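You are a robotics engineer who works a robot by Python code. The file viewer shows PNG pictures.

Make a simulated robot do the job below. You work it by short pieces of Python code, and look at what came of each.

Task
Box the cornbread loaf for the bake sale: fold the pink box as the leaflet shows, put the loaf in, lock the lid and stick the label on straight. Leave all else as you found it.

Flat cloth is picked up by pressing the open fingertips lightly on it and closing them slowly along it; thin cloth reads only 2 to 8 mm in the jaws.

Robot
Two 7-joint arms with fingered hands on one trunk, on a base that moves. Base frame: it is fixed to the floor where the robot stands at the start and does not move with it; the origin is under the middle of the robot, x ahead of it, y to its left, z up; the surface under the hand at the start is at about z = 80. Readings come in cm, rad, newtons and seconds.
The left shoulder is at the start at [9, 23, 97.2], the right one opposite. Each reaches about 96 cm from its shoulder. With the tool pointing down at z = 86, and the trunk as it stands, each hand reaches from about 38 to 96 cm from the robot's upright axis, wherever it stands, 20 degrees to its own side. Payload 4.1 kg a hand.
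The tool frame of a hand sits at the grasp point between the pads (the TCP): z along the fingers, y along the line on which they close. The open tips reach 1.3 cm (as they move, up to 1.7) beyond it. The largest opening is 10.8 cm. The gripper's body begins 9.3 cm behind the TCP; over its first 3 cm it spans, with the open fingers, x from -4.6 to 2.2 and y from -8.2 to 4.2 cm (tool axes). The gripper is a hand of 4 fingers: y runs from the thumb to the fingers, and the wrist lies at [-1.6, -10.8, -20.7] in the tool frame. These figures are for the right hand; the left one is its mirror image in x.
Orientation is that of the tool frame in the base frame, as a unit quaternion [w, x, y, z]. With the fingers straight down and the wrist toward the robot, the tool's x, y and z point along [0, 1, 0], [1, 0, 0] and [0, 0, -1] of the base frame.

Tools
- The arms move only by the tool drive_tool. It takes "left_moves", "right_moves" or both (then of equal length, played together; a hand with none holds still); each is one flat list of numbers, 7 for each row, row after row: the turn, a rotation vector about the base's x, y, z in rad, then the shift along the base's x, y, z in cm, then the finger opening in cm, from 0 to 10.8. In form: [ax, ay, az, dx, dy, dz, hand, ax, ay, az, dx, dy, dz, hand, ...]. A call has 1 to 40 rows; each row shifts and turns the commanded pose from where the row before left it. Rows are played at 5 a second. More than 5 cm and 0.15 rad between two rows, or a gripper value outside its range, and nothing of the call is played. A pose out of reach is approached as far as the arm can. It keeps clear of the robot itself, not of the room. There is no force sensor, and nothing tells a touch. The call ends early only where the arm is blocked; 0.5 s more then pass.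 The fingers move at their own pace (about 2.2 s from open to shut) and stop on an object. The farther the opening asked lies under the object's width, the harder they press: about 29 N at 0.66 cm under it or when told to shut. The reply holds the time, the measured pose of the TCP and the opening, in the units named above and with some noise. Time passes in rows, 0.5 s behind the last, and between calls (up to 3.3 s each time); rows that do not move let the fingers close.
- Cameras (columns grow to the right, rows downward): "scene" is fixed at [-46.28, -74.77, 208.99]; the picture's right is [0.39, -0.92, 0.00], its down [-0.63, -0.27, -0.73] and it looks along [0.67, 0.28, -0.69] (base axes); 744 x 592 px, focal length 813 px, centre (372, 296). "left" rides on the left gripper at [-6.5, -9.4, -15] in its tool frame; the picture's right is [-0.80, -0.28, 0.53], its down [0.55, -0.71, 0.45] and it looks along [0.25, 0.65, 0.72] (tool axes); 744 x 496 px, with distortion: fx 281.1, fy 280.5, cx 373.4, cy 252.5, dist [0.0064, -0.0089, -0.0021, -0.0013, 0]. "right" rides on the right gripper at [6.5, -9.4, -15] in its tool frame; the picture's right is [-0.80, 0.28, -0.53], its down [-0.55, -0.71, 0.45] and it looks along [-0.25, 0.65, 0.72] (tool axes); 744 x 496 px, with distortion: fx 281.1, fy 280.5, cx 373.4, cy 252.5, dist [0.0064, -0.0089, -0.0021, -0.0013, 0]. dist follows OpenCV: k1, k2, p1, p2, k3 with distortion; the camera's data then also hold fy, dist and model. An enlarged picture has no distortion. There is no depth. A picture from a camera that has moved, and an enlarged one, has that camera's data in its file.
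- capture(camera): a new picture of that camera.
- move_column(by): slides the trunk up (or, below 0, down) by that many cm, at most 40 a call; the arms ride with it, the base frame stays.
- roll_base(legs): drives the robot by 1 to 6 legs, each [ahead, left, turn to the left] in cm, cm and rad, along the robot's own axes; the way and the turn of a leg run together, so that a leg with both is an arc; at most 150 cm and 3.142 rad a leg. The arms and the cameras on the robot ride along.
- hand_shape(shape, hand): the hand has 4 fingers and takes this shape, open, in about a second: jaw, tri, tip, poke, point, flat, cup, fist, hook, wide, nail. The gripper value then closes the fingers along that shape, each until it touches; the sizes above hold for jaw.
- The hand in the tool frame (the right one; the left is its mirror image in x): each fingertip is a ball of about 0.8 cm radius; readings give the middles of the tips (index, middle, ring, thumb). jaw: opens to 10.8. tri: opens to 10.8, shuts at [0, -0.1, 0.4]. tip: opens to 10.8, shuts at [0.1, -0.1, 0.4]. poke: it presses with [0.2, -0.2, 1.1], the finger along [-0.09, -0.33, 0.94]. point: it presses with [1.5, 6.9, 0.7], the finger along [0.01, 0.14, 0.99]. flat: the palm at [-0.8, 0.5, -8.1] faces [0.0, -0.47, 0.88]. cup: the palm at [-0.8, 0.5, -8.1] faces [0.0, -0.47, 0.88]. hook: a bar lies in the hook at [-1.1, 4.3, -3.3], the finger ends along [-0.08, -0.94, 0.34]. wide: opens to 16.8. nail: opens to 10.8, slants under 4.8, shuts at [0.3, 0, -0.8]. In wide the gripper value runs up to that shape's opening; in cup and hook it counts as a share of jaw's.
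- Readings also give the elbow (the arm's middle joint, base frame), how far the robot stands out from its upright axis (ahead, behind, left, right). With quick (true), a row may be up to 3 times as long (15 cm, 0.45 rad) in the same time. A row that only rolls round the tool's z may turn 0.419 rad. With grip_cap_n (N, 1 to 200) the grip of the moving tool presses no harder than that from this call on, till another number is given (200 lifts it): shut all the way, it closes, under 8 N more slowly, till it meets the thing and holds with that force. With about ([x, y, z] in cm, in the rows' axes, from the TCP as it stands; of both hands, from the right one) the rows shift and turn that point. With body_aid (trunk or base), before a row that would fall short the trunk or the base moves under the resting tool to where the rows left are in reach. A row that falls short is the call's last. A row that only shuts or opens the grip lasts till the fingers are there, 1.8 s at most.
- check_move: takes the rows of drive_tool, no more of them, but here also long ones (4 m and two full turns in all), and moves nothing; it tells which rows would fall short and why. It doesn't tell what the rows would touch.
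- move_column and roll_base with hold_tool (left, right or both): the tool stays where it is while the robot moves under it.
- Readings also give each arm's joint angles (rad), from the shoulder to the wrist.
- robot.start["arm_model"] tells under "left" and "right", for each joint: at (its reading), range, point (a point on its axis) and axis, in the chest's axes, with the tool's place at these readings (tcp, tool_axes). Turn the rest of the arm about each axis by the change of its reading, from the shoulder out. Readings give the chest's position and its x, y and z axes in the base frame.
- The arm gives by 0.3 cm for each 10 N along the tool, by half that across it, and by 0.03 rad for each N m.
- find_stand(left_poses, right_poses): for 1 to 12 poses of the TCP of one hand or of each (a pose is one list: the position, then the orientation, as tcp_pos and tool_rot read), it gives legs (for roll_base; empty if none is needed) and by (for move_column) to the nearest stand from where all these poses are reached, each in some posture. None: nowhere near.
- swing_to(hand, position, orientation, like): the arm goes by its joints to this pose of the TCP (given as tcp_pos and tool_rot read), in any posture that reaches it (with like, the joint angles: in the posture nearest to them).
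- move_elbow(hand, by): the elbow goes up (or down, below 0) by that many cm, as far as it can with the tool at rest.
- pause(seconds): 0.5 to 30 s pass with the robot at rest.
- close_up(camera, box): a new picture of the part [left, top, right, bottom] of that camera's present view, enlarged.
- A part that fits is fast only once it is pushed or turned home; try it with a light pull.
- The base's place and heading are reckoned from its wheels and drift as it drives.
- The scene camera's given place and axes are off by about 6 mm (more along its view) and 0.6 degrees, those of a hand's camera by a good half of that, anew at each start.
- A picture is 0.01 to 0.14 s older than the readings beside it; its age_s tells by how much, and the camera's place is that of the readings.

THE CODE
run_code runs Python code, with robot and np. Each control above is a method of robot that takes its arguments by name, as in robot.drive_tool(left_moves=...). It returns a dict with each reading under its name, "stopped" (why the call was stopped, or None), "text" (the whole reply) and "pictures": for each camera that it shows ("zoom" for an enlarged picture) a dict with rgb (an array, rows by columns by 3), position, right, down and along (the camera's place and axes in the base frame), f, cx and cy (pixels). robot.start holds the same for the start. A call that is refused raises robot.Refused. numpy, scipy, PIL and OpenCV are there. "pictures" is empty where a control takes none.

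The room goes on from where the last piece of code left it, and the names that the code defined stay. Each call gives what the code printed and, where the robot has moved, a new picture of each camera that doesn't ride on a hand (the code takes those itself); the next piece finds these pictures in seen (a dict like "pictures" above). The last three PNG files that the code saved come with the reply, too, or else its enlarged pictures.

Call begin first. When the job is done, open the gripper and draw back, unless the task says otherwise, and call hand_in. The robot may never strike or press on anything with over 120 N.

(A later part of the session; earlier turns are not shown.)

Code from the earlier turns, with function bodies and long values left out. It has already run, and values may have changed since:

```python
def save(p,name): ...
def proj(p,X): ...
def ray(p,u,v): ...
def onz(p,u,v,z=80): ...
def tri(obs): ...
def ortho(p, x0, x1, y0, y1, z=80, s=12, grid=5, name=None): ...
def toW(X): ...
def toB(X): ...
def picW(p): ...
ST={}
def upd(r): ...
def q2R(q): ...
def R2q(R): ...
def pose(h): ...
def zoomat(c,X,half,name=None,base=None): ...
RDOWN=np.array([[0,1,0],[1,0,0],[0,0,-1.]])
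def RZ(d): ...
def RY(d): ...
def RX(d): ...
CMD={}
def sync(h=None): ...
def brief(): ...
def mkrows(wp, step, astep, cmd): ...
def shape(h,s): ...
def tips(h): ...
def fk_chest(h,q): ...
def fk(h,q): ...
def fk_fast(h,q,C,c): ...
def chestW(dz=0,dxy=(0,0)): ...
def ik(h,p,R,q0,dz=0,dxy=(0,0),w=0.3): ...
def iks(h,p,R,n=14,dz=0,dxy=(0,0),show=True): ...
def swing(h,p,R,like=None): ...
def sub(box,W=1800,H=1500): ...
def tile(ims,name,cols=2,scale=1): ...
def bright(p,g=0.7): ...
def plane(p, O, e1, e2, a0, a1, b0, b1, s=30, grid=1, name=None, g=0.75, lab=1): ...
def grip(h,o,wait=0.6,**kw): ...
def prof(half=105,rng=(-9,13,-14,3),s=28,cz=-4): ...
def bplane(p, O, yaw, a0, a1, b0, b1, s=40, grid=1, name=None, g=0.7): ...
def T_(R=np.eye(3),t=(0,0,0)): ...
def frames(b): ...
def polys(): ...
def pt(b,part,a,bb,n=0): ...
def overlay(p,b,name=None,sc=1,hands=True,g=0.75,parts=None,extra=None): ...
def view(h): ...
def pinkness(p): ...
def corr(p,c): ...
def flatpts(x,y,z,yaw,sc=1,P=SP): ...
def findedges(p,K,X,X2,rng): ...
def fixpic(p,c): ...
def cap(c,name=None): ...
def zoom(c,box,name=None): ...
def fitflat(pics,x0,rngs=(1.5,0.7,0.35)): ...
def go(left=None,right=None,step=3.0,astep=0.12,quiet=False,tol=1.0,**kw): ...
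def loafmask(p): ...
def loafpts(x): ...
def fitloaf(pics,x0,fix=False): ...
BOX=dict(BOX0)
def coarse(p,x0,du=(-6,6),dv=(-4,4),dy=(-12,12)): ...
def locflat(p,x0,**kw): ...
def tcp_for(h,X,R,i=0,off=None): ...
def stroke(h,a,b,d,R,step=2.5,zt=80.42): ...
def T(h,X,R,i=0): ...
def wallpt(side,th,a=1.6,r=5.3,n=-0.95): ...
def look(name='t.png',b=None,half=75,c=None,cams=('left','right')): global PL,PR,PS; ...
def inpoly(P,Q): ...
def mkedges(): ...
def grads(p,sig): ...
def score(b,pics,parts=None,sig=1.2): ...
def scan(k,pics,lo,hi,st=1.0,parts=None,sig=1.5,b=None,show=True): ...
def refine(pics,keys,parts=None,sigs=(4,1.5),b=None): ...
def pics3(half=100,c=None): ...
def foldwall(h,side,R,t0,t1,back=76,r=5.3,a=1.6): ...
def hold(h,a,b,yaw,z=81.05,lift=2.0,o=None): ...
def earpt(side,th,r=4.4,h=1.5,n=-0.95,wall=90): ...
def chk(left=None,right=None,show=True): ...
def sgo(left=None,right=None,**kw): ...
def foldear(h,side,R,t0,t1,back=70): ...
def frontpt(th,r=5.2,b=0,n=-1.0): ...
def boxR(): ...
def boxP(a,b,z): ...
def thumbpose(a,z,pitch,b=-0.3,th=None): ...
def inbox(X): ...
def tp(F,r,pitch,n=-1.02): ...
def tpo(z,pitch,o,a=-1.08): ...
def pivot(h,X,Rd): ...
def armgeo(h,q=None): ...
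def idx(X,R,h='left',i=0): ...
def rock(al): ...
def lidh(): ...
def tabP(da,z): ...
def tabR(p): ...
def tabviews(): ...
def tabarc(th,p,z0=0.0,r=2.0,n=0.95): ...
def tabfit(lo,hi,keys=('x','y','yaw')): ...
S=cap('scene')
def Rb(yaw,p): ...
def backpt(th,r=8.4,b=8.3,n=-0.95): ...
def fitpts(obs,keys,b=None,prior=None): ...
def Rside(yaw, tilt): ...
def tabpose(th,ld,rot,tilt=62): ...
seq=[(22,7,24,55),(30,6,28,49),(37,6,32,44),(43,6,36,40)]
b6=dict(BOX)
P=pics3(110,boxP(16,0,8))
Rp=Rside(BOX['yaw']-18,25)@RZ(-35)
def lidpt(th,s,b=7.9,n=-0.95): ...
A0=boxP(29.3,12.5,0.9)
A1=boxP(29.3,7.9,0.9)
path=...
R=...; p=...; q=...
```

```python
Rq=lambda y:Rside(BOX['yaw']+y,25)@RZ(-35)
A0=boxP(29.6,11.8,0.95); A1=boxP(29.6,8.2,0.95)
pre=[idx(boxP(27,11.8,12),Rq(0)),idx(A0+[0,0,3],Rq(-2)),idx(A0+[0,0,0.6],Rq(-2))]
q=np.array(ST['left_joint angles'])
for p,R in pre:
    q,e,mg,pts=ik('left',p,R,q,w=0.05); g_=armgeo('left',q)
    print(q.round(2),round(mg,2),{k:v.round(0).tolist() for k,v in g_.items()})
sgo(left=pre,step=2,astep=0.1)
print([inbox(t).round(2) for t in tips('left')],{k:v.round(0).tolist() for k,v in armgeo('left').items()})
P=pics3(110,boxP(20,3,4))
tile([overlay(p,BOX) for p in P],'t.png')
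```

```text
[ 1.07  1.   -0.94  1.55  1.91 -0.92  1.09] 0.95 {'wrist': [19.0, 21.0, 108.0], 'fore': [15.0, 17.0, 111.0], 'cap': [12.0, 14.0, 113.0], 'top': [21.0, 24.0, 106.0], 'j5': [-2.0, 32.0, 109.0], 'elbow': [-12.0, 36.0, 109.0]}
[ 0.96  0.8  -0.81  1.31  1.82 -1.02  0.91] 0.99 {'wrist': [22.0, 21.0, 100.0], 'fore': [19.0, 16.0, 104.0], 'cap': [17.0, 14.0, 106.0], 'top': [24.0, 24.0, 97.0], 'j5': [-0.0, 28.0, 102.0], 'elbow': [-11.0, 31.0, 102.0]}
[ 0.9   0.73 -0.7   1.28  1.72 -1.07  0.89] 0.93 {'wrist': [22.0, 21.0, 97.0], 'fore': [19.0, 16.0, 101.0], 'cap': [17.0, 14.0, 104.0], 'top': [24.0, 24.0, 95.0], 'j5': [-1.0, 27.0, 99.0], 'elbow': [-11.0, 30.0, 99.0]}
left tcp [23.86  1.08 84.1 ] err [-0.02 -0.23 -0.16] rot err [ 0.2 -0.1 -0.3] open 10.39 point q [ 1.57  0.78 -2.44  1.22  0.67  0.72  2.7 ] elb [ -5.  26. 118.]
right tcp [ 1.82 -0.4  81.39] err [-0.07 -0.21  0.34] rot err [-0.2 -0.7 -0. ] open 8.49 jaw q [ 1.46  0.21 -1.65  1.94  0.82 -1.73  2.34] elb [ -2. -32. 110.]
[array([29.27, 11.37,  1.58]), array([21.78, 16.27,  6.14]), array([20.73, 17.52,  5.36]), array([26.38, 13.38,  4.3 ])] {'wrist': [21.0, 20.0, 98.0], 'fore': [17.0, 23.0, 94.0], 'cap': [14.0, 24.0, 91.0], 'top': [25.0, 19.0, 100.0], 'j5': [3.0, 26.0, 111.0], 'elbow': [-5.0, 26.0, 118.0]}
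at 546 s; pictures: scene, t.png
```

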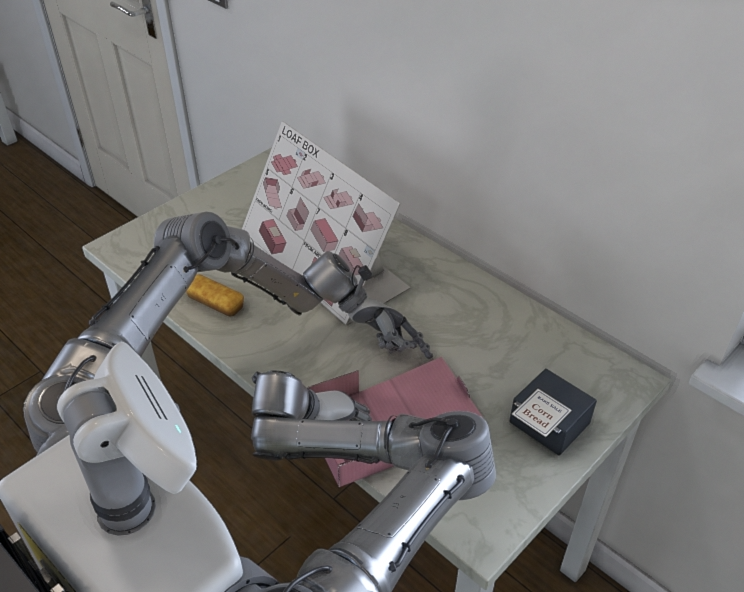

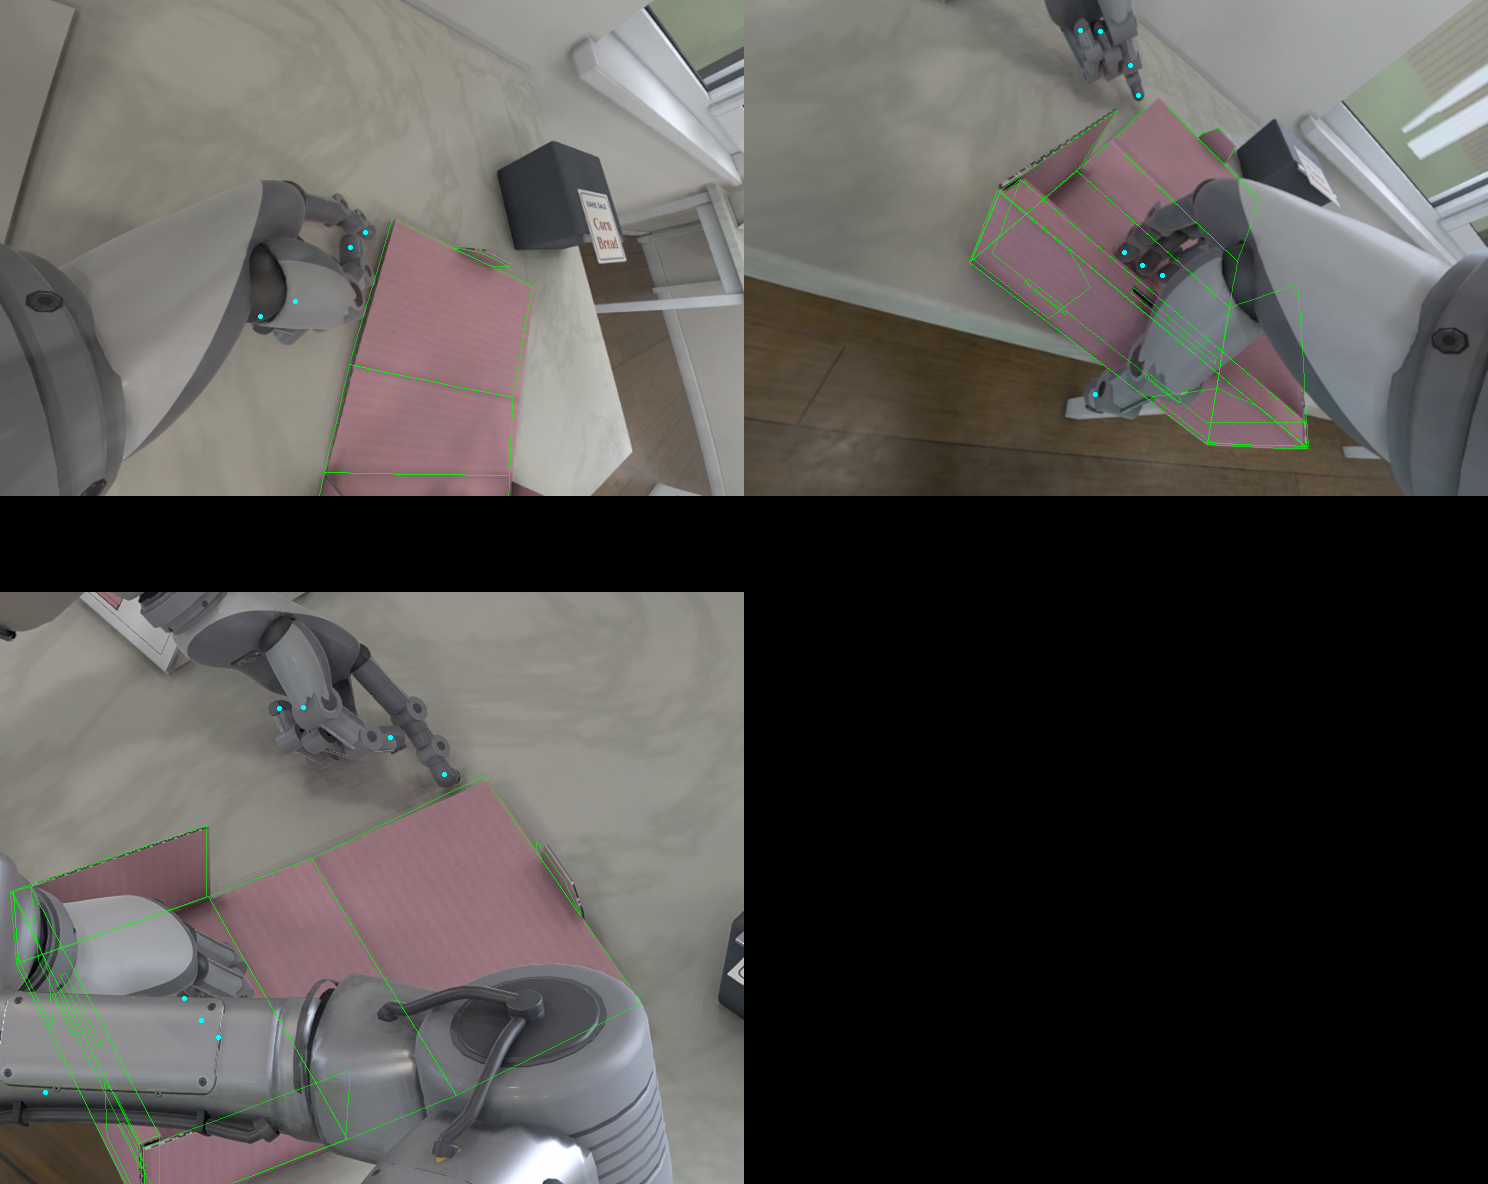

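```python
A0=boxP(30.0,11.8,0.75); A1=boxP(30.0,8.7,0.75)
W1=[idx(A0,Rq(-2)),idx(A1,Rq(-2))]
W2=[idx(lidpt(15,10.3,8.5),Rq(-5)),idx(lidpt(24,9,8.3),Rq(-8))]
W3=[idx(lidpt(40,4.5,8.2),Rq(-15)),idx(lidpt(55,1.8,8.2),Rq(-20)),idx(lidpt(72,1.5,8.2),Rq(-22)),idx(lidpt(90,1.5,8.2),Rq(-22))]
print(chk(left=W1+W2+W3))
sgo(left=W1,step=0.7); print([inbox(t).round(2) for t in tips('left')])
z1=zoomat('scene',boxP(29,9,2),40,base=S)
sgo(left=W2,step=1.2)
P=pics3(110,boxP(20,3,4))
b6=dict(BOX); b6.update(B=24,lid=10)
tile([overlay(p,b6) for p in P]+[z1],'t.png')
```

```text
['every row is in reach']
True
left tcp [23.49 -1.96 83.37] err [-0.06 -0.26  0.09] rot err [ 0.3 -0.1 -0.2] open 10.39 point q [ 1.54  0.76 -2.36  1.23  0.63  0.64  2.72] elb [ -5.  25. 117.]
right tcp [ 1.83 -0.43 81.41] err [-0.06 -0.24  0.36] rot err [-0.1 -0.7 -0.1] open 8.5 jaw q [ 1.45  0.21 -1.66  1.93  0.81 -1.73  2.34] elb [ -2. -32. 110.]
[array([30.04,  8.43,  0.84]), array([22.55, 13.31,  5.41]), array([21.5 , 14.55,  4.63]), array([27.15, 10.43,  3.57])]
left tcp [20.25 -0.25 89.52] err [-0.22 -0.08 -0.07] rot err [ 0.1 -0.1  0.1] open 0.01 point q [ 1.67  0.86 -2.41  1.35  0.53  0.72  2.75] elb [ -7.  27. 123.]
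right tcp [ 1.82 -0.42 81.4 ] err [-0.07 -0.23  0.35] rot err [-0.1 -0.5 -0.1] open 8.49 jaw q [ 1.45  0.21 -1.66  1.93  0.81 -1.73  2.34] elb [ -3. -32. 110.]
at 550 s; pictures: scene, t.png
```

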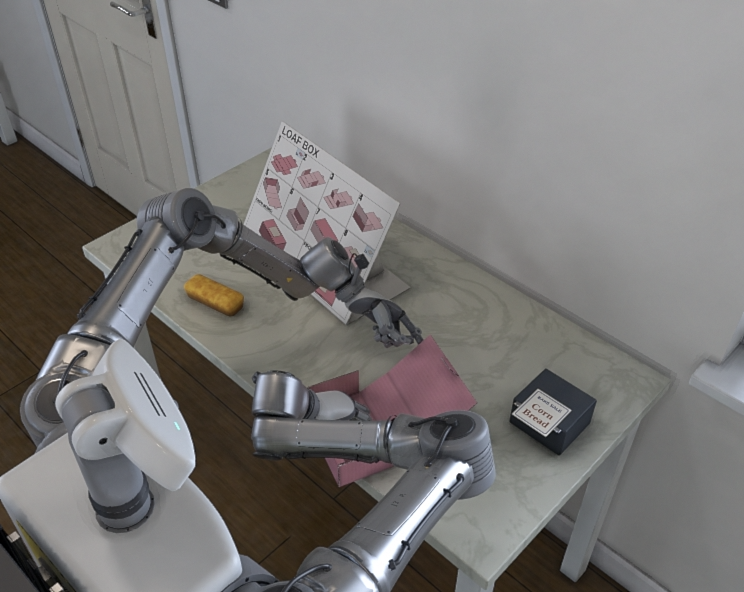

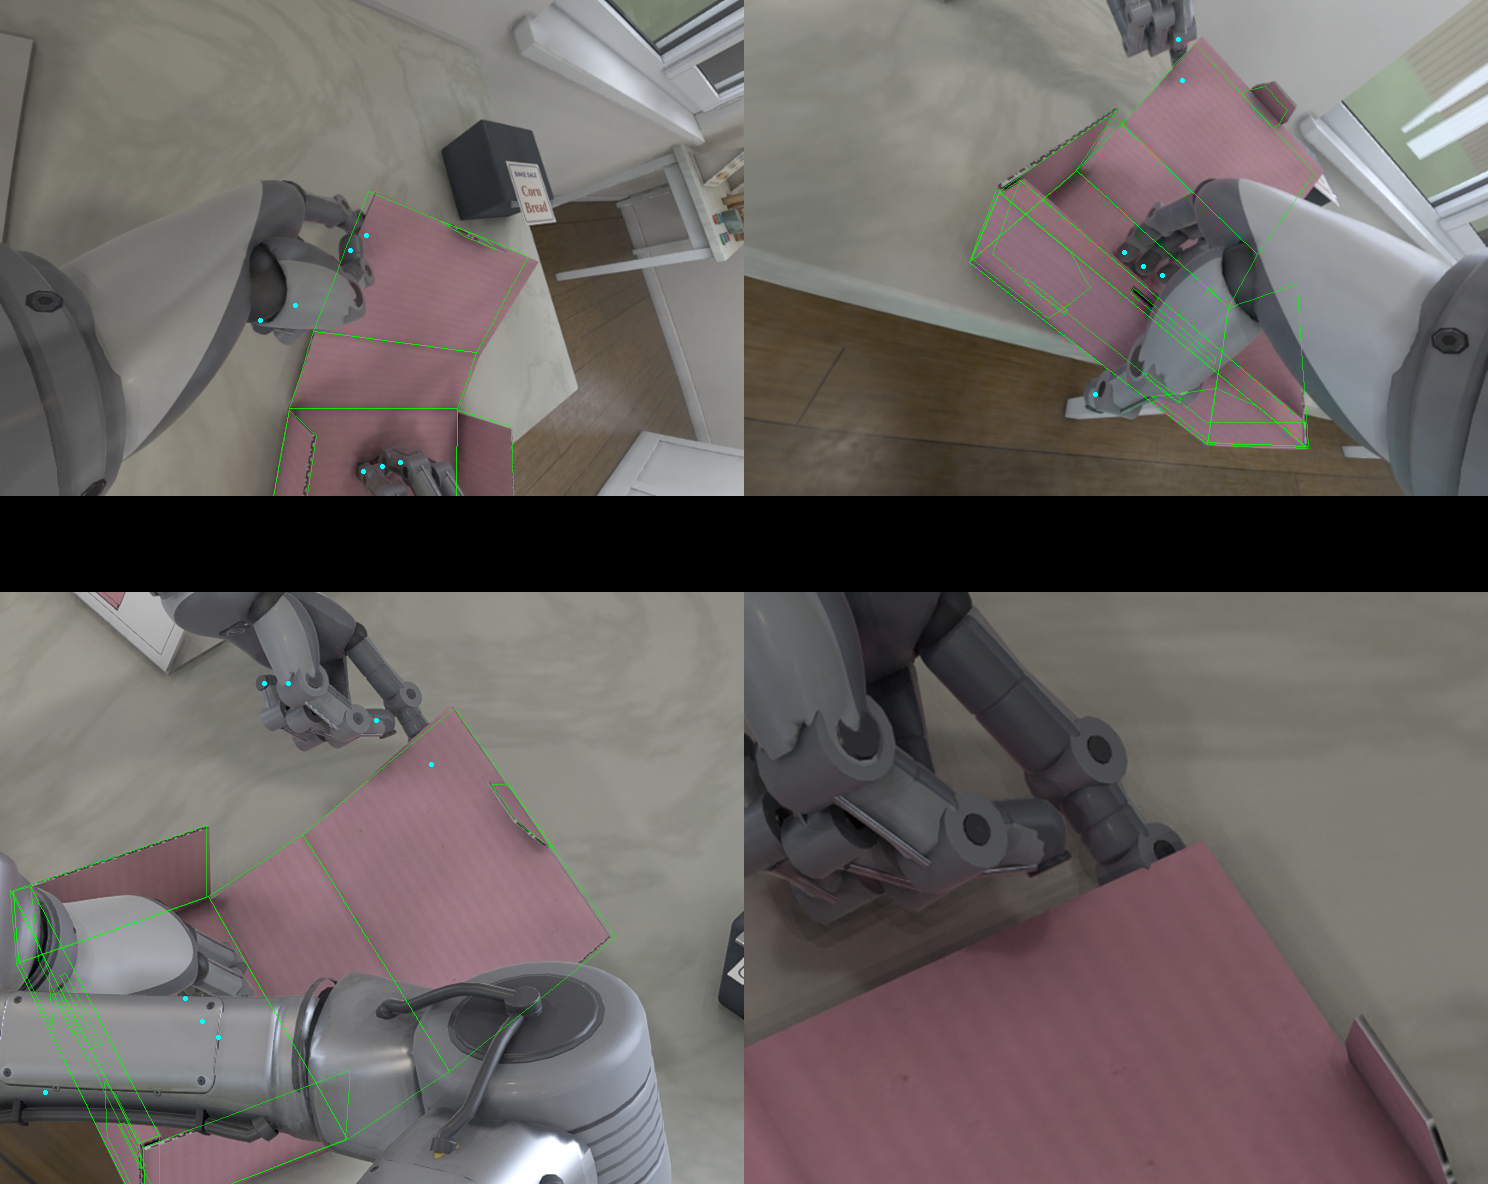

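```python
W3=[idx(lidpt(40,4.5,8.2),Rq(-15)),idx(lidpt(55,1.5,8.2),Rq(-20)),idx(lidpt(75,0.5,8.2),Rq(-22))]
sgo(left=W3,step=1.2)
print({k:v.round(0).tolist() for k,v in armgeo('left').items()})
P=pics3(110,boxP(12,3,8))
b6=dict(BOX); b6.update(B=75,lid=5)
refine(P,['x','y','yaw'],b=b6,parts=['floor','L','R','F','rim'],sigs=(2,))
refine(P,['B','lid'],b=b6,sigs=(4,1.5))
tile([overlay(p,b6) for p in P],'t.png')
```

```text
left tcp [10.47  4.98 89.17] err [-0.16 -0.41 -0.25] rot err [-0.  -0.2  0. ] open 0.01 point q [ 1.65  1.04 -2.39  1.5   0.26  0.84  2.67] elb [-10.  33. 124.]
right tcp [ 1.8  -0.42 81.37] err [-0.08 -0.24  0.32] rot err [-0.1 -0.5 -0.1] open 8.49 jaw q [ 1.45  0.21 -1.66  1.93  0.82 -1.73  2.34] elb [ -3. -32. 110.]
{'wrist': [15.0, 24.0, 103.0], 'fore': [11.0, 28.0, 99.0], 'cap': [8.0, 30.0, 96.0], 'top': [17.0, 22.0, 105.0], 'j5': [-2.0, 33.0, 116.0], 'elbow': [-10.0, 33.0, 124.0]}
{'x': -1.19, 'y': -0.15, 'yaw': -22.3}
{'B': 74.01, 'lid': 5.55}
at 552 s; pictures: scene, t.png
```

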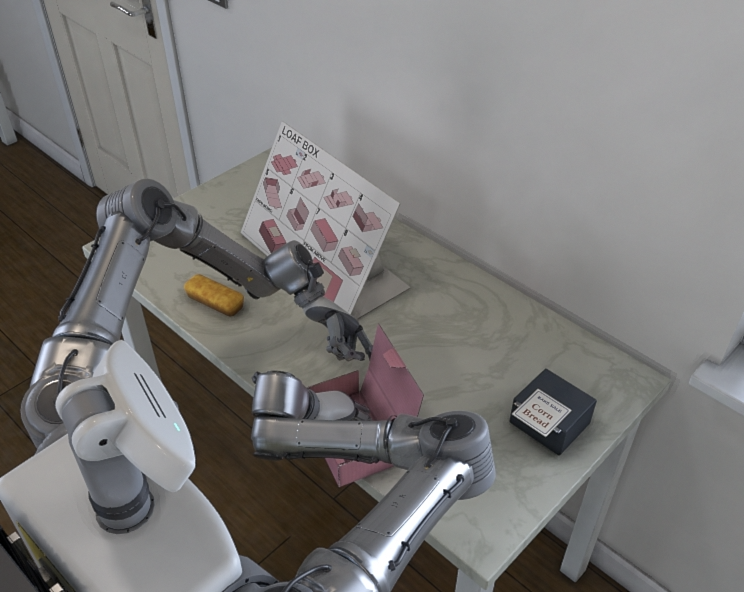

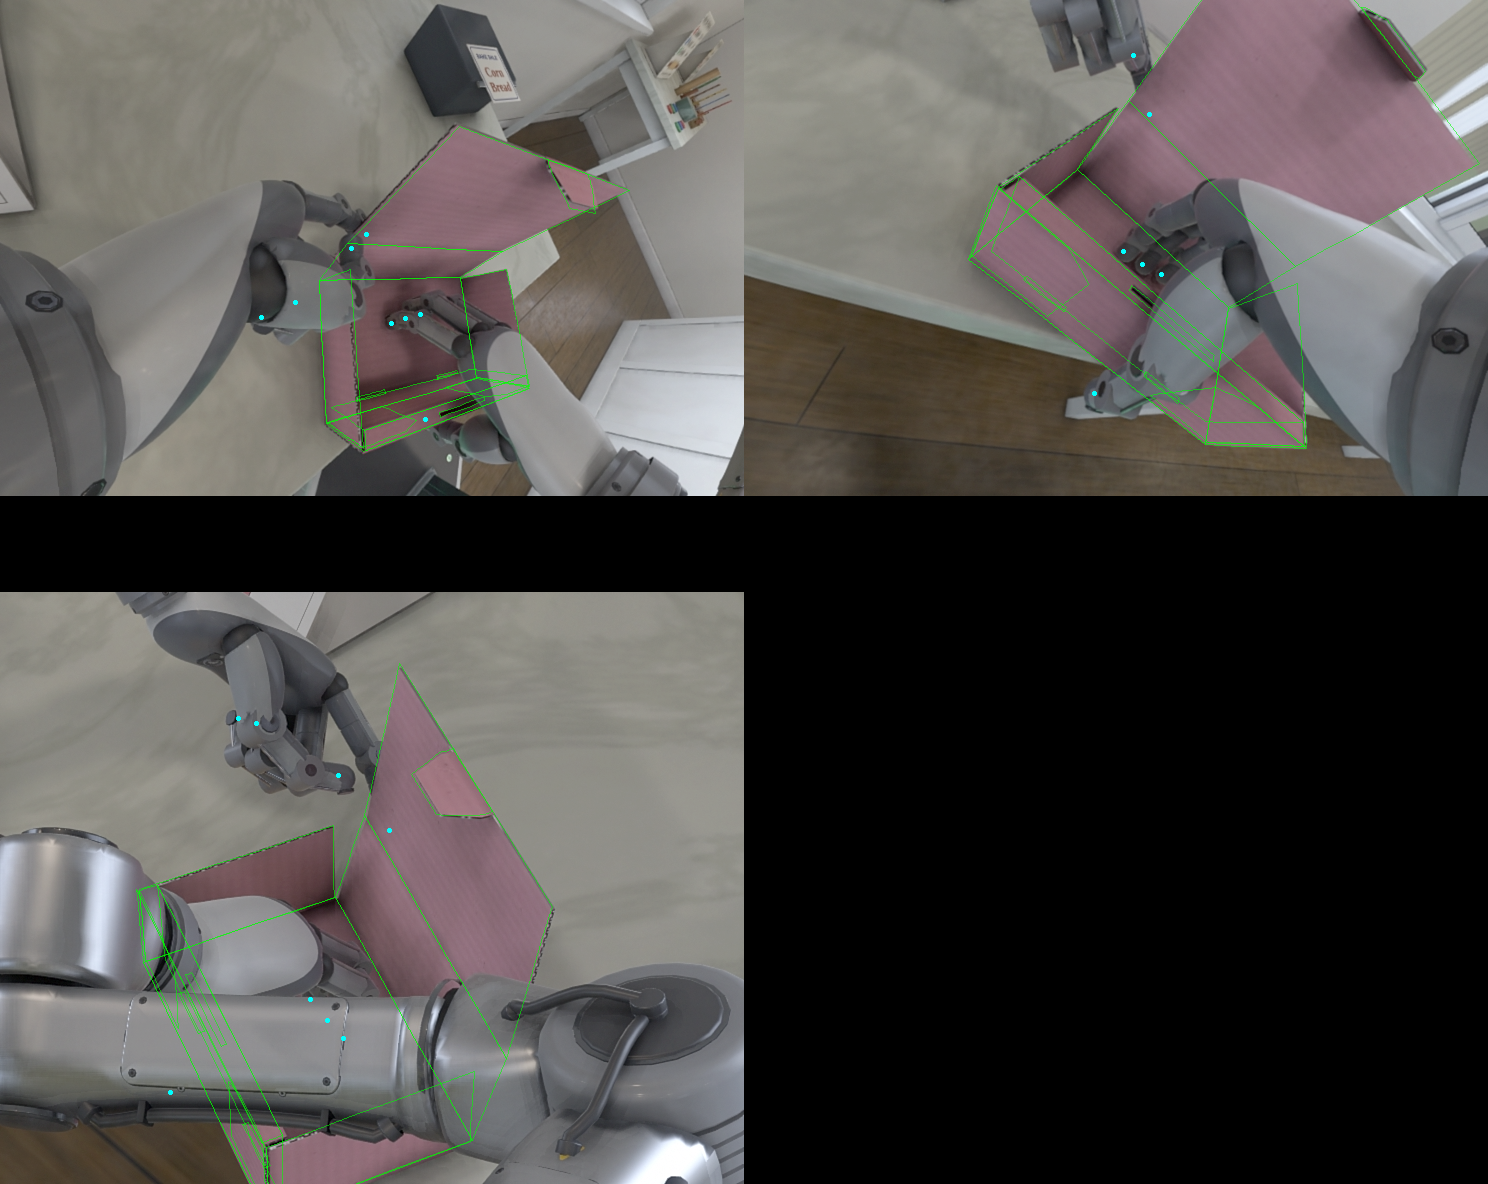

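```python
BOX.update(x=b6['x'],y=b6['y'],yaw=b6['yaw'])
sgo(left=[idx(lidpt(84,0.5,8.3),Rq(-22)),idx(lidpt(92,0.5,8.3),Rq(-22))],step=0.6)
P=pics3(110,boxP(10,3,8))
b6=dict(BOX); b6.update(B=90,lid=5)
refine(P,['x','y','yaw'],b=b6,parts=['floor','L','R','F','rim'],sigs=(2,))
refine(P,['B','lid','tab'],b=b6,sigs=(4,1.5))
z1=zoomat('scene',boxP(12,9,5),35,base=S)
tile([overlay(p,b6) for p in P]+[z1],'t.png')
```

```text
left tcp [ 8.71  5.88 89.76] err [-0.06 -0.34 -0.18] rot err [ 0.2  0.  -0.4] open 10.37 point q [ 1.68  1.08 -2.41  1.56  0.23  0.84  2.66] elb [-12.  34. 125.]
right tcp [ 1.82 -0.41 81.39] err [-0.07 -0.22  0.34] rot err [-0.1 -0.5 -0.1] open 8.47 jaw q [ 1.45  0.21 -1.66  1.93  0.82 -1.73  2.34] elb [ -3. -32. 110.]
{'x': -1.25, 'y': -0.18, 'yaw': -22.16}
{'B': 93.16, 'lid': 1.43, 'tab': 99.66}
at 553 s; pictures: scene, t.png
```

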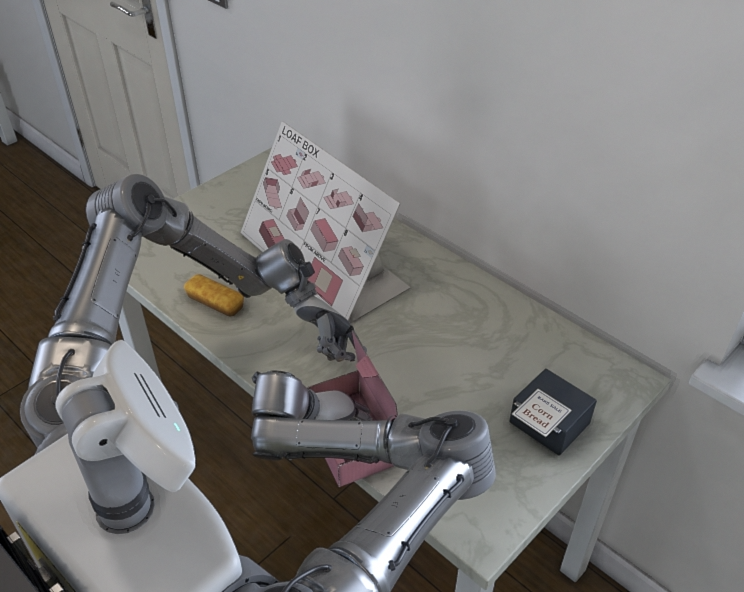

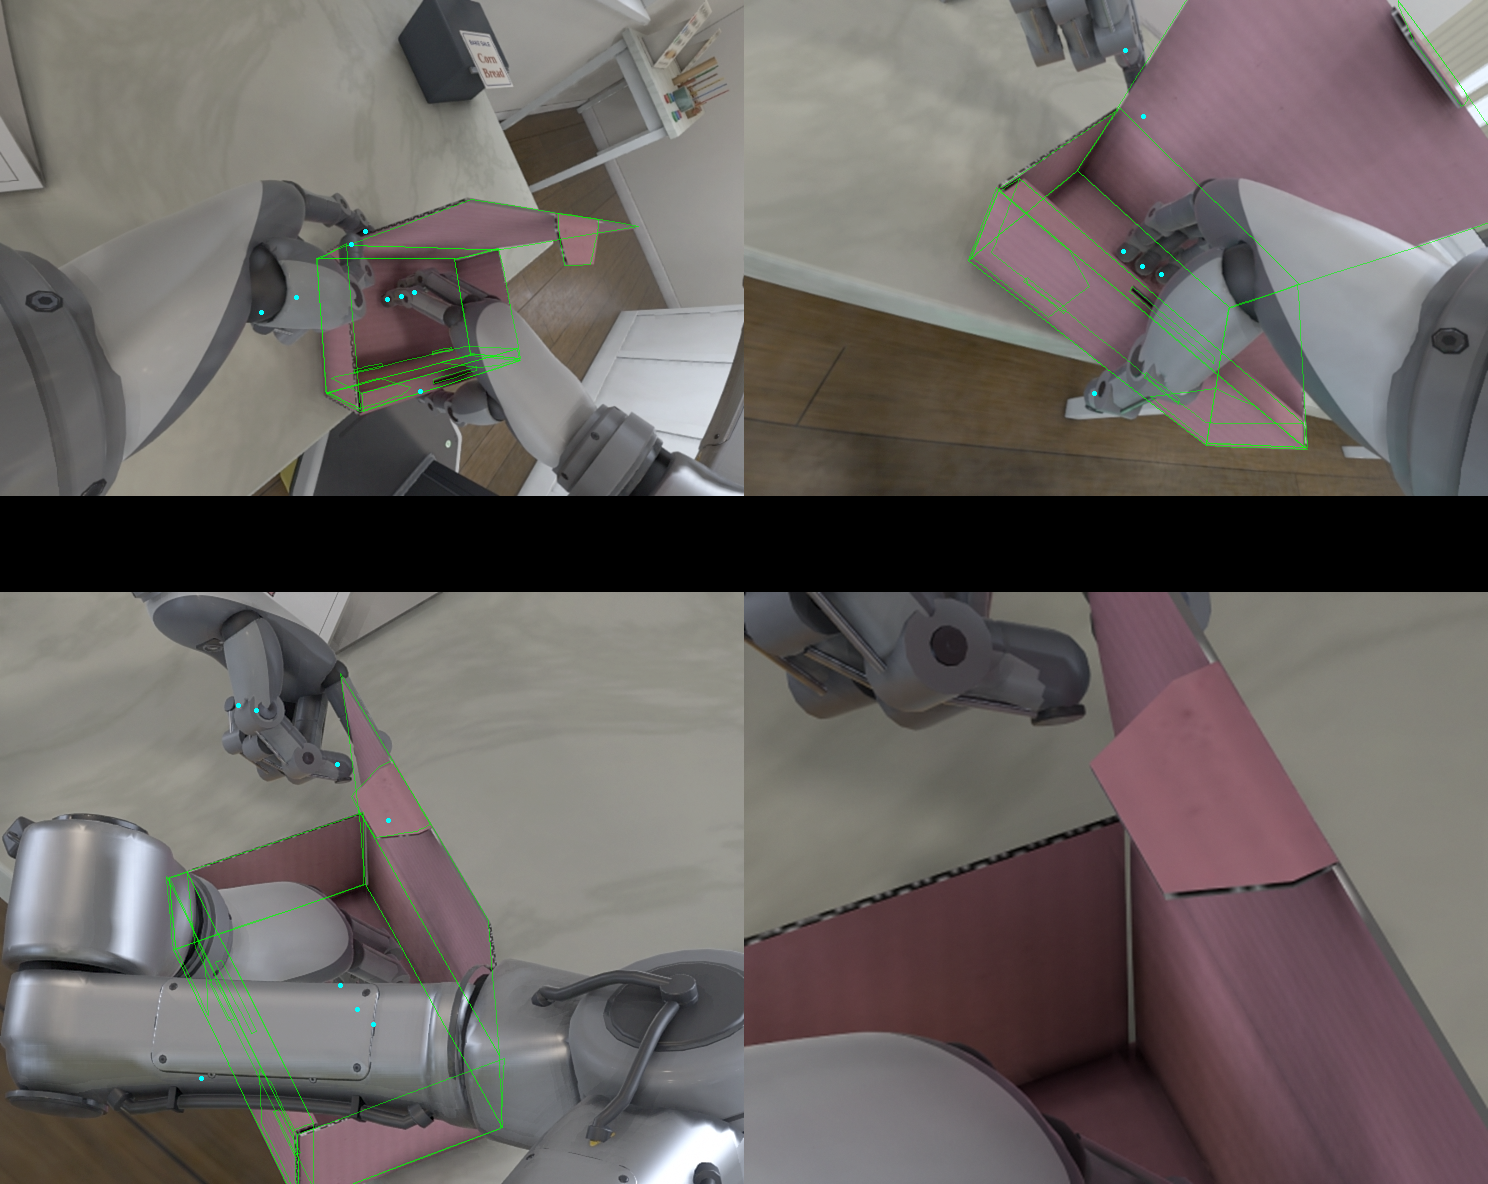

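```python
z1=zoomat('right',boxP(12.2,9.6,5),55); z2=zoomat('left',boxP(12.2,-9.6,4),45)
z3=zoomat('left',boxP(12.2,9.6,6),55); z4=zoomat('left',boxP(1,0,4),110)
tile([z1,z2,z3,z4],'t.png')
```

```text
at 553 s; pictures: t.png
```

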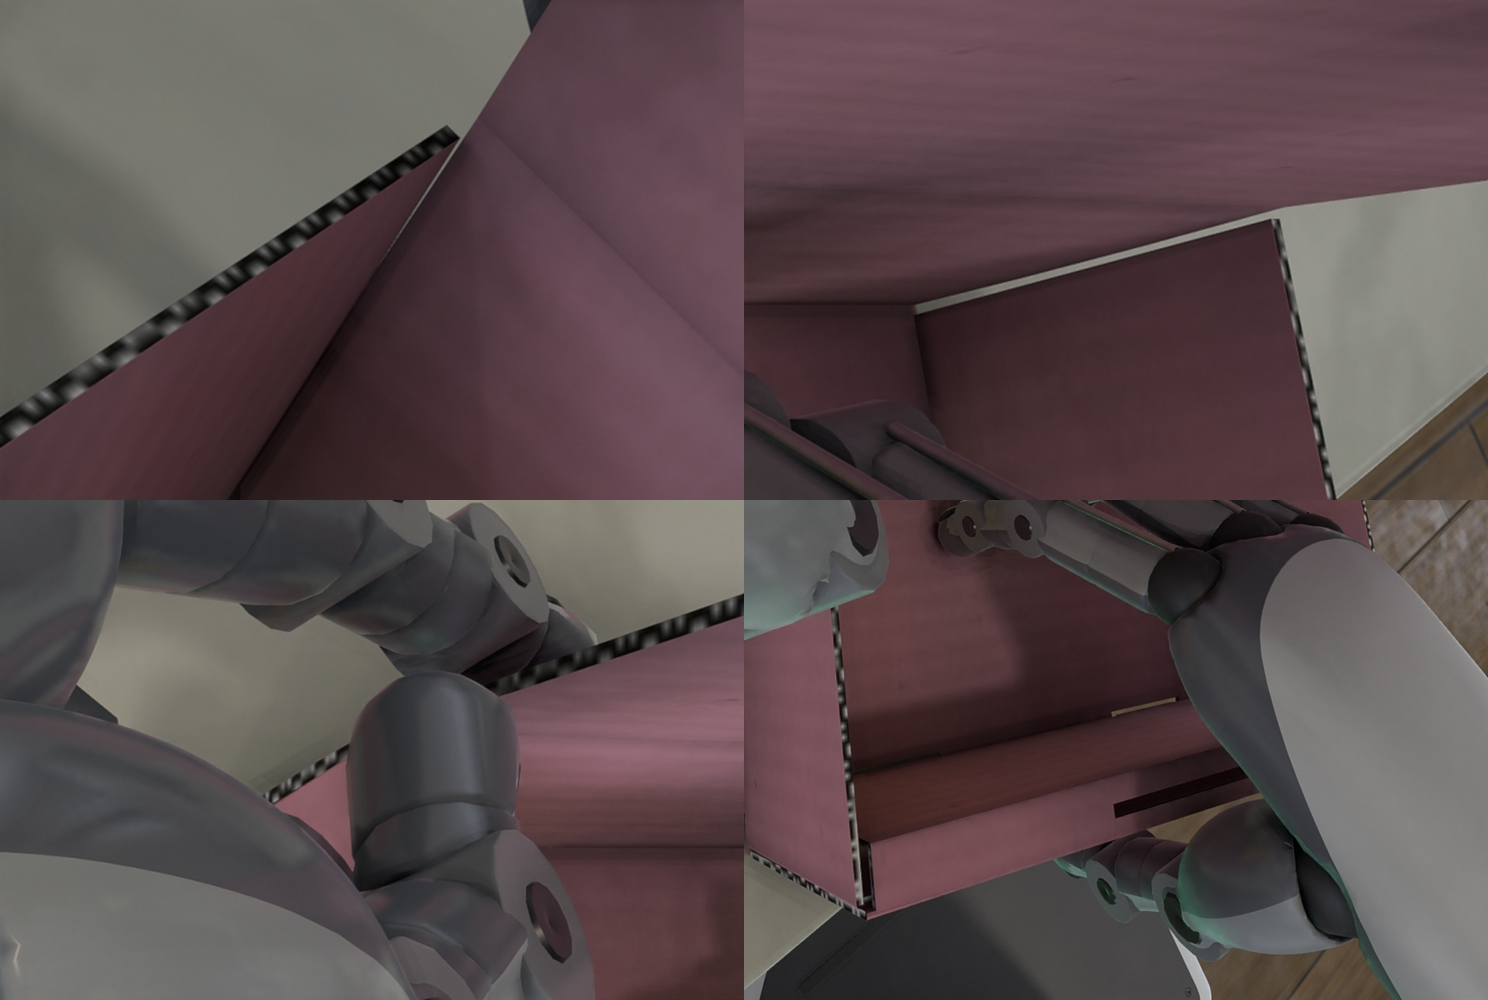

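```python
sgo(left=[idx(lidpt(94,0.5,8.3),Rq(-22))],step=0.3,quiet=True)
z2=zoomat('left',boxP(12.2,-9.6,4),45); z1=zoomat('right',boxP(12.2,9.6,5),55)
sgo(left=[idx(lidpt(t,1.0,8.3),Rq(-22)) for t in (80,65,48)]+[idx(lidpt(48,1.0,13.5),Rq(-15))],step=1.2)
P=pics3(110,boxP(10,3,8))
BOX.update(B=58,lid=2)
scan('B',P,40,80,1); refine(P,['B','lid'],sigs=(3,1.5))
tile([overlay(p,BOX) for p in P[:1]+P[2:]]+[z1,z2],'t.png')
```

```text
left tcp [14.91  8.04 87.9 ] err [-0.06 -0.42 -0.05] rot err [ 0.1  0.1 -0.5] open 0.02 point q [ 1.59  1.01 -2.38  1.33  0.31  0.9   2.7 ] elb [-10.  32. 122.]
right tcp [ 1.81 -0.39 81.42] err [-0.08 -0.2   0.37] rot err [-0.1 -0.7 -0. ] open 8.49 jaw q [ 1.46  0.21 -1.66  1.93  0.82 -1.73  2.34] elb [ -3. -32. 110.]
B 56.0 peak/median 1.94
{'B': 53.32, 'lid': 6.81}
at 557 s; pictures: scene, t.png
```

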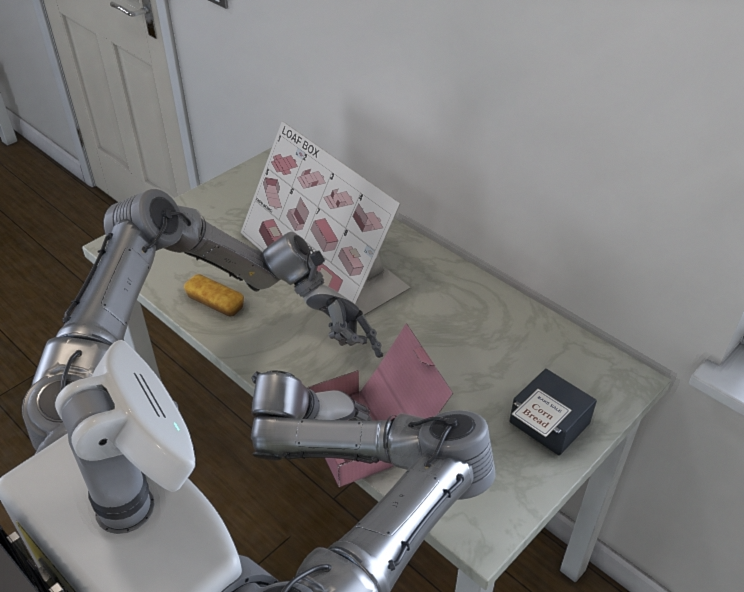

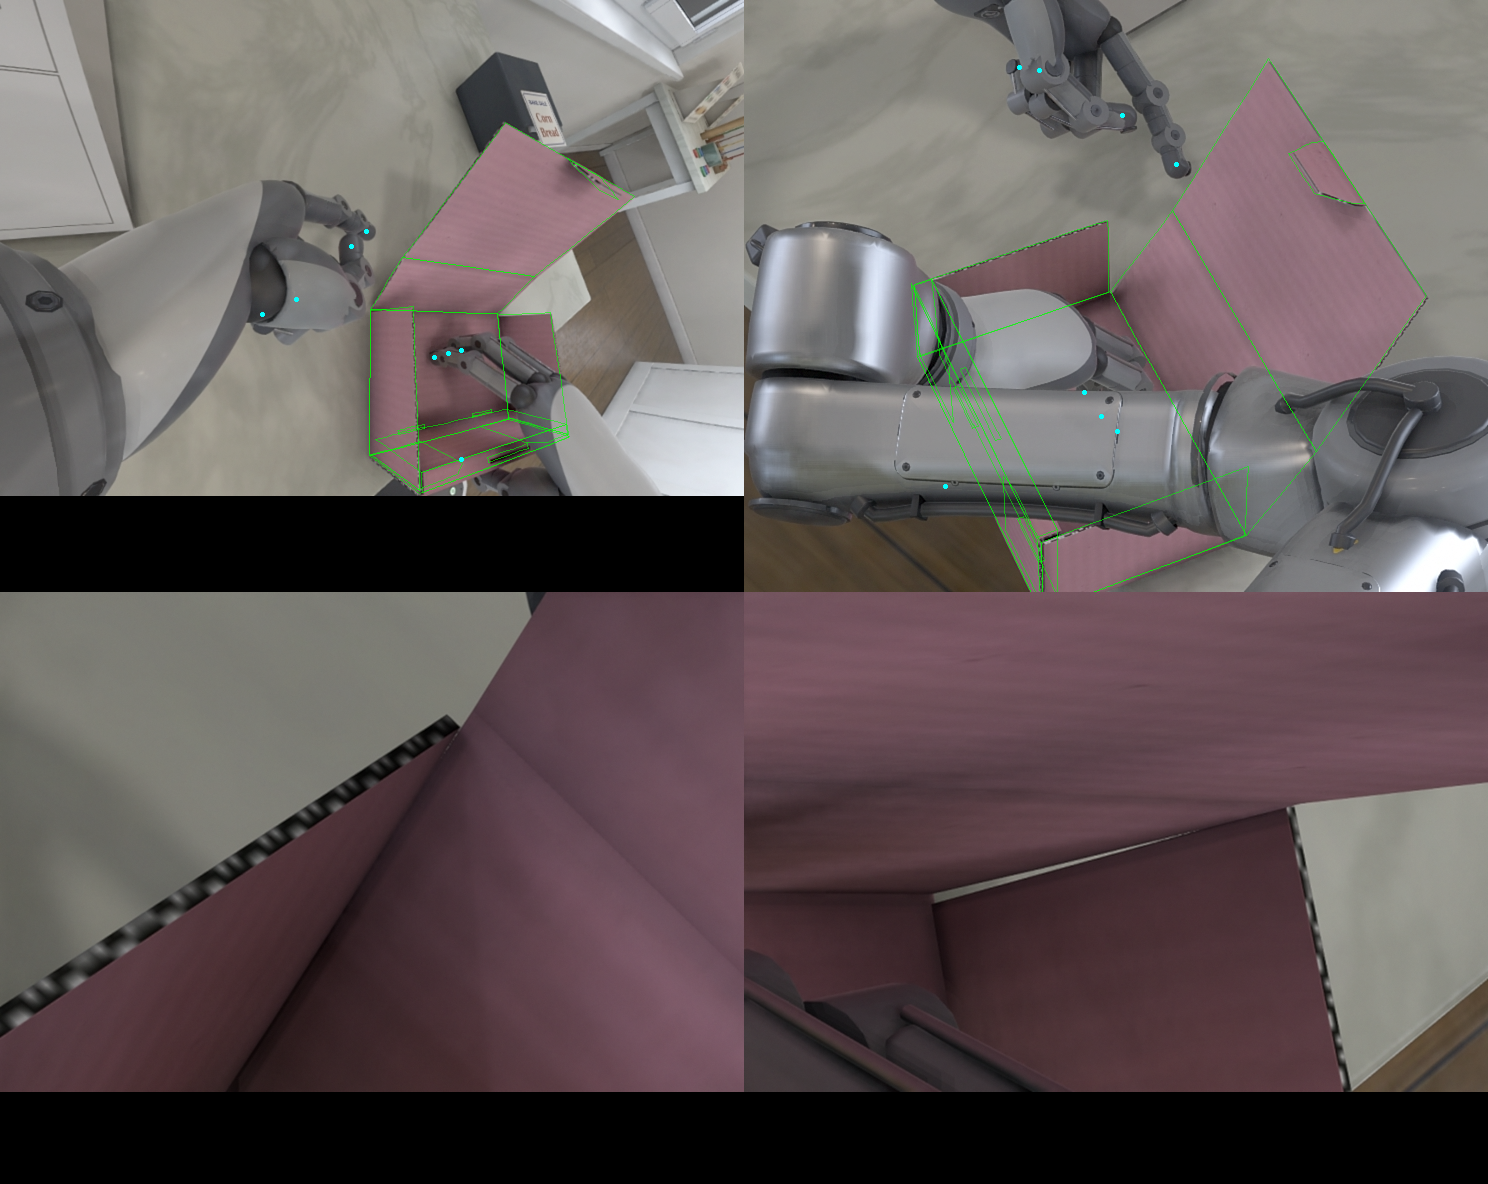

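```python
p,R,o=CMD['left']
sgo(left=[(p+[-3,6,6],None),(p+[-8,12,12],None)],step=3,quiet=True)
Rh=RZ(BOX['yaw']+2)@RDOWN
p0=CMD['right'][0].copy()
c=boxP(0.62,0.6,0)
sgo(right=[([p0[0],p0[1],83.0],None),([p0[0]-0.8,p0[1]+0.5,83.0],Rh,7.0),(None,None,7.0),(None,None,7.0),([c[0]+0.7,c[1]-0.3,83.0],Rh,5.0),(None,None,5.0),([c[0],c[1],83.0],Rh,4.0),(None,None,4.0),(None,None,4.0)],step=0.8,quiet=True)
print([inbox(t).round(2) for t in tips('right')])
sgo(right=[(None,None,2.5),(None,None,1.6),(None,None,0.8)],quiet=True,grip_cap_n=8); upd(robot.pause(seconds=0.8))
print([inbox(t).round(2) for t in tips('right')]); brief()
P=pics3(110,boxP(10,3,8))
tile([overlay(p,BOX) for p in P],'t.png')
```

```text
[array([3.19, 1.25, 2.73]), array([ 3.16, -0.65,  2.77]), array([ 3.81, -2.36,  3.02]), array([-2.16, -0.04,  2.94])]
[array([2.48, 1.29, 2.72]), array([ 2.49, -0.65,  2.82]), array([ 3.25, -2.28,  3.04]), array([-1.52,  0.08,  2.89])]
left tcp [ 6.98 20.06 99.98] err [ 0.   -0.39  0.03] rot err [ 0.1  0.1 -0.4] open 0.02 point q [ 1.72  1.42 -2.31  1.46 -0.04  1.09  2.88] elb [-22.  41. 128.]
right tcp [-0.59 -0.11 83.27] err [-0.2  -0.28  0.27] rot err [0.1 0.2 0.3] open 2.82 jaw q [ 1.5   0.18 -1.64  1.97  0.93 -1.8   2.48] elb [ -3. -31. 112.]
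at 564 s; pictures: scene, t.png
```

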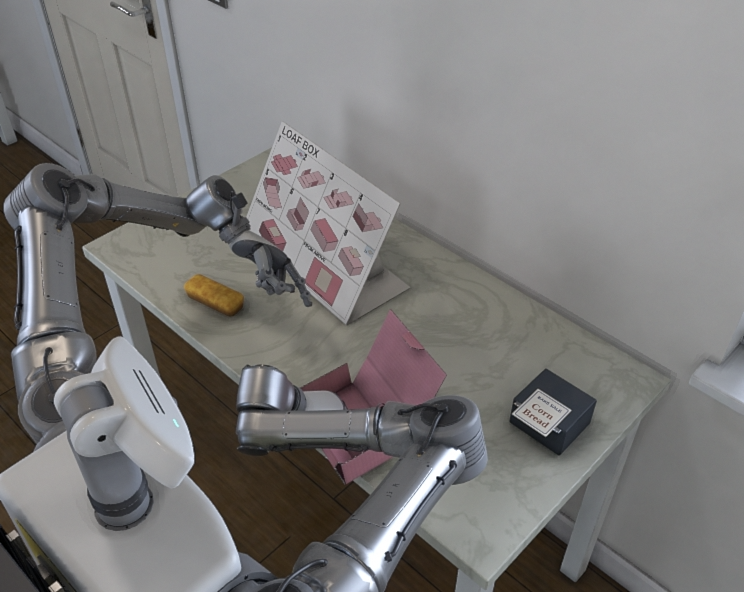

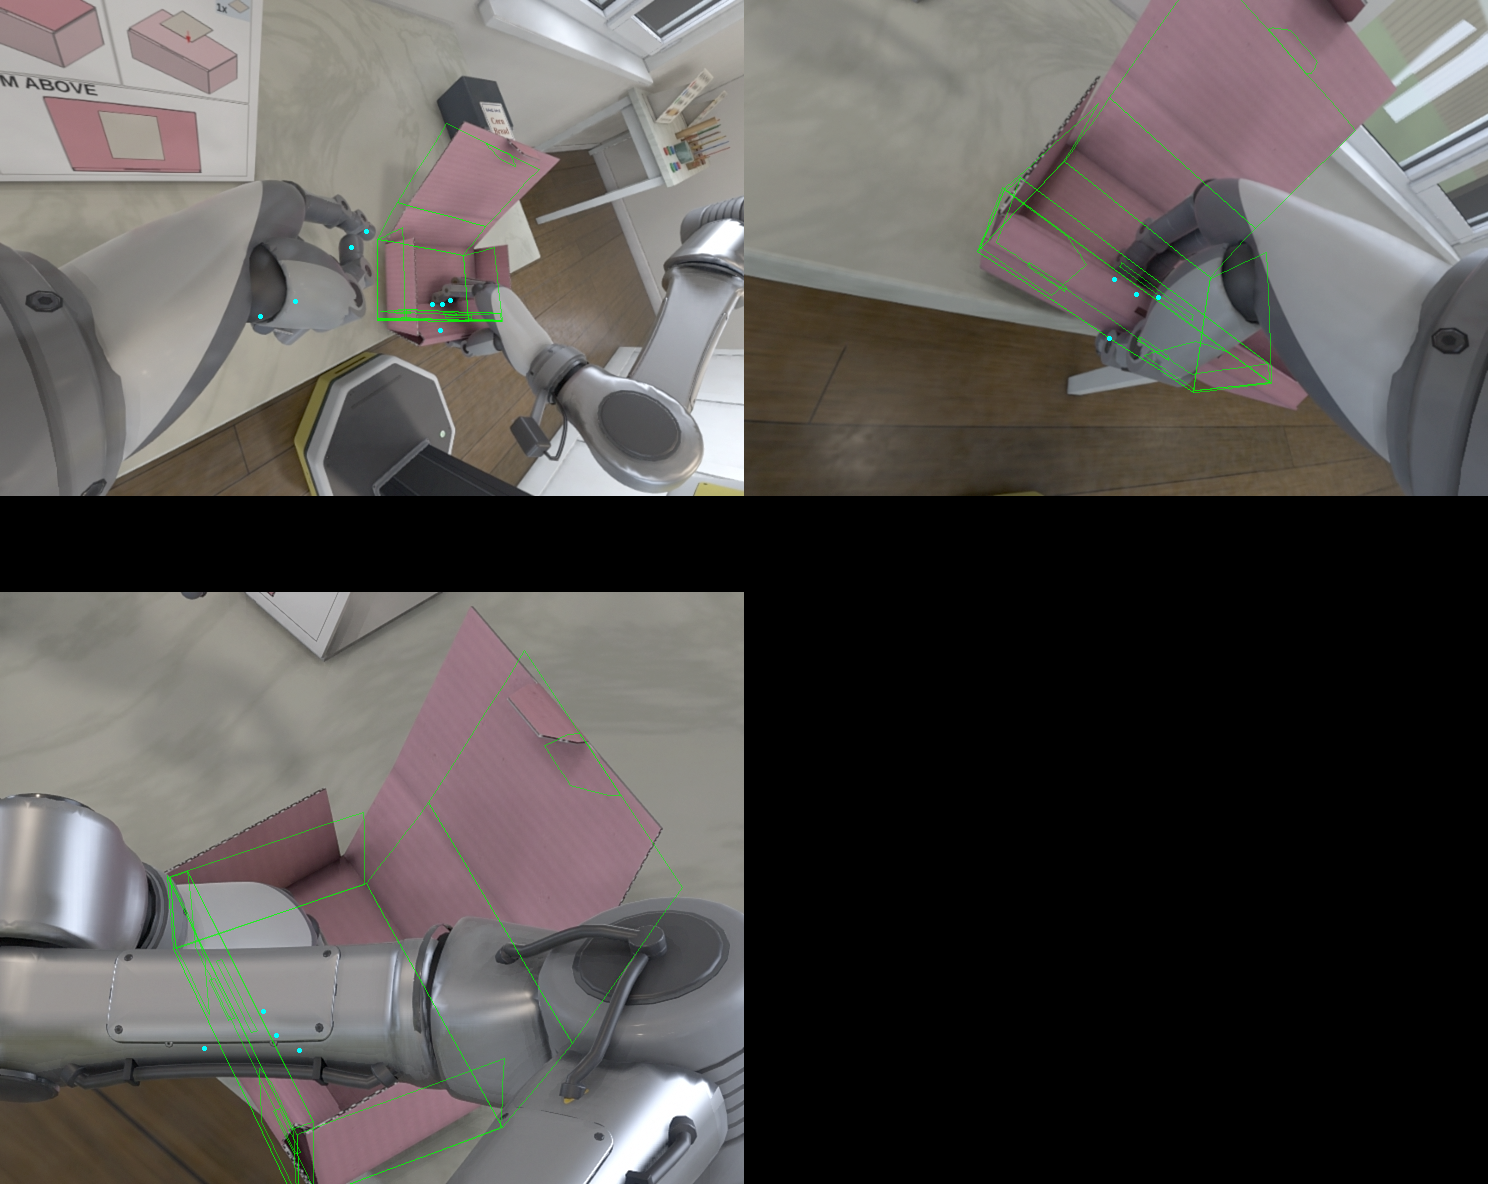

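```python
zb=zoomat('left',boxP(0,0,5),80)
sgo(right=[(None,None,3.6),(None,None,4.6),(None,None,5.6),(None,None,5.6)],quiet=True); upd(robot.pause(seconds=0.6))
P=pics3(110,boxP(8,0,6))
za=zoomat('left',boxP(0,0,5),80)
tile([zb,za,overlay(P[1],BOX),overlay(P[2],BOX)],'t.png')
```

```text
at 567 s; pictures: scene, t.png
```

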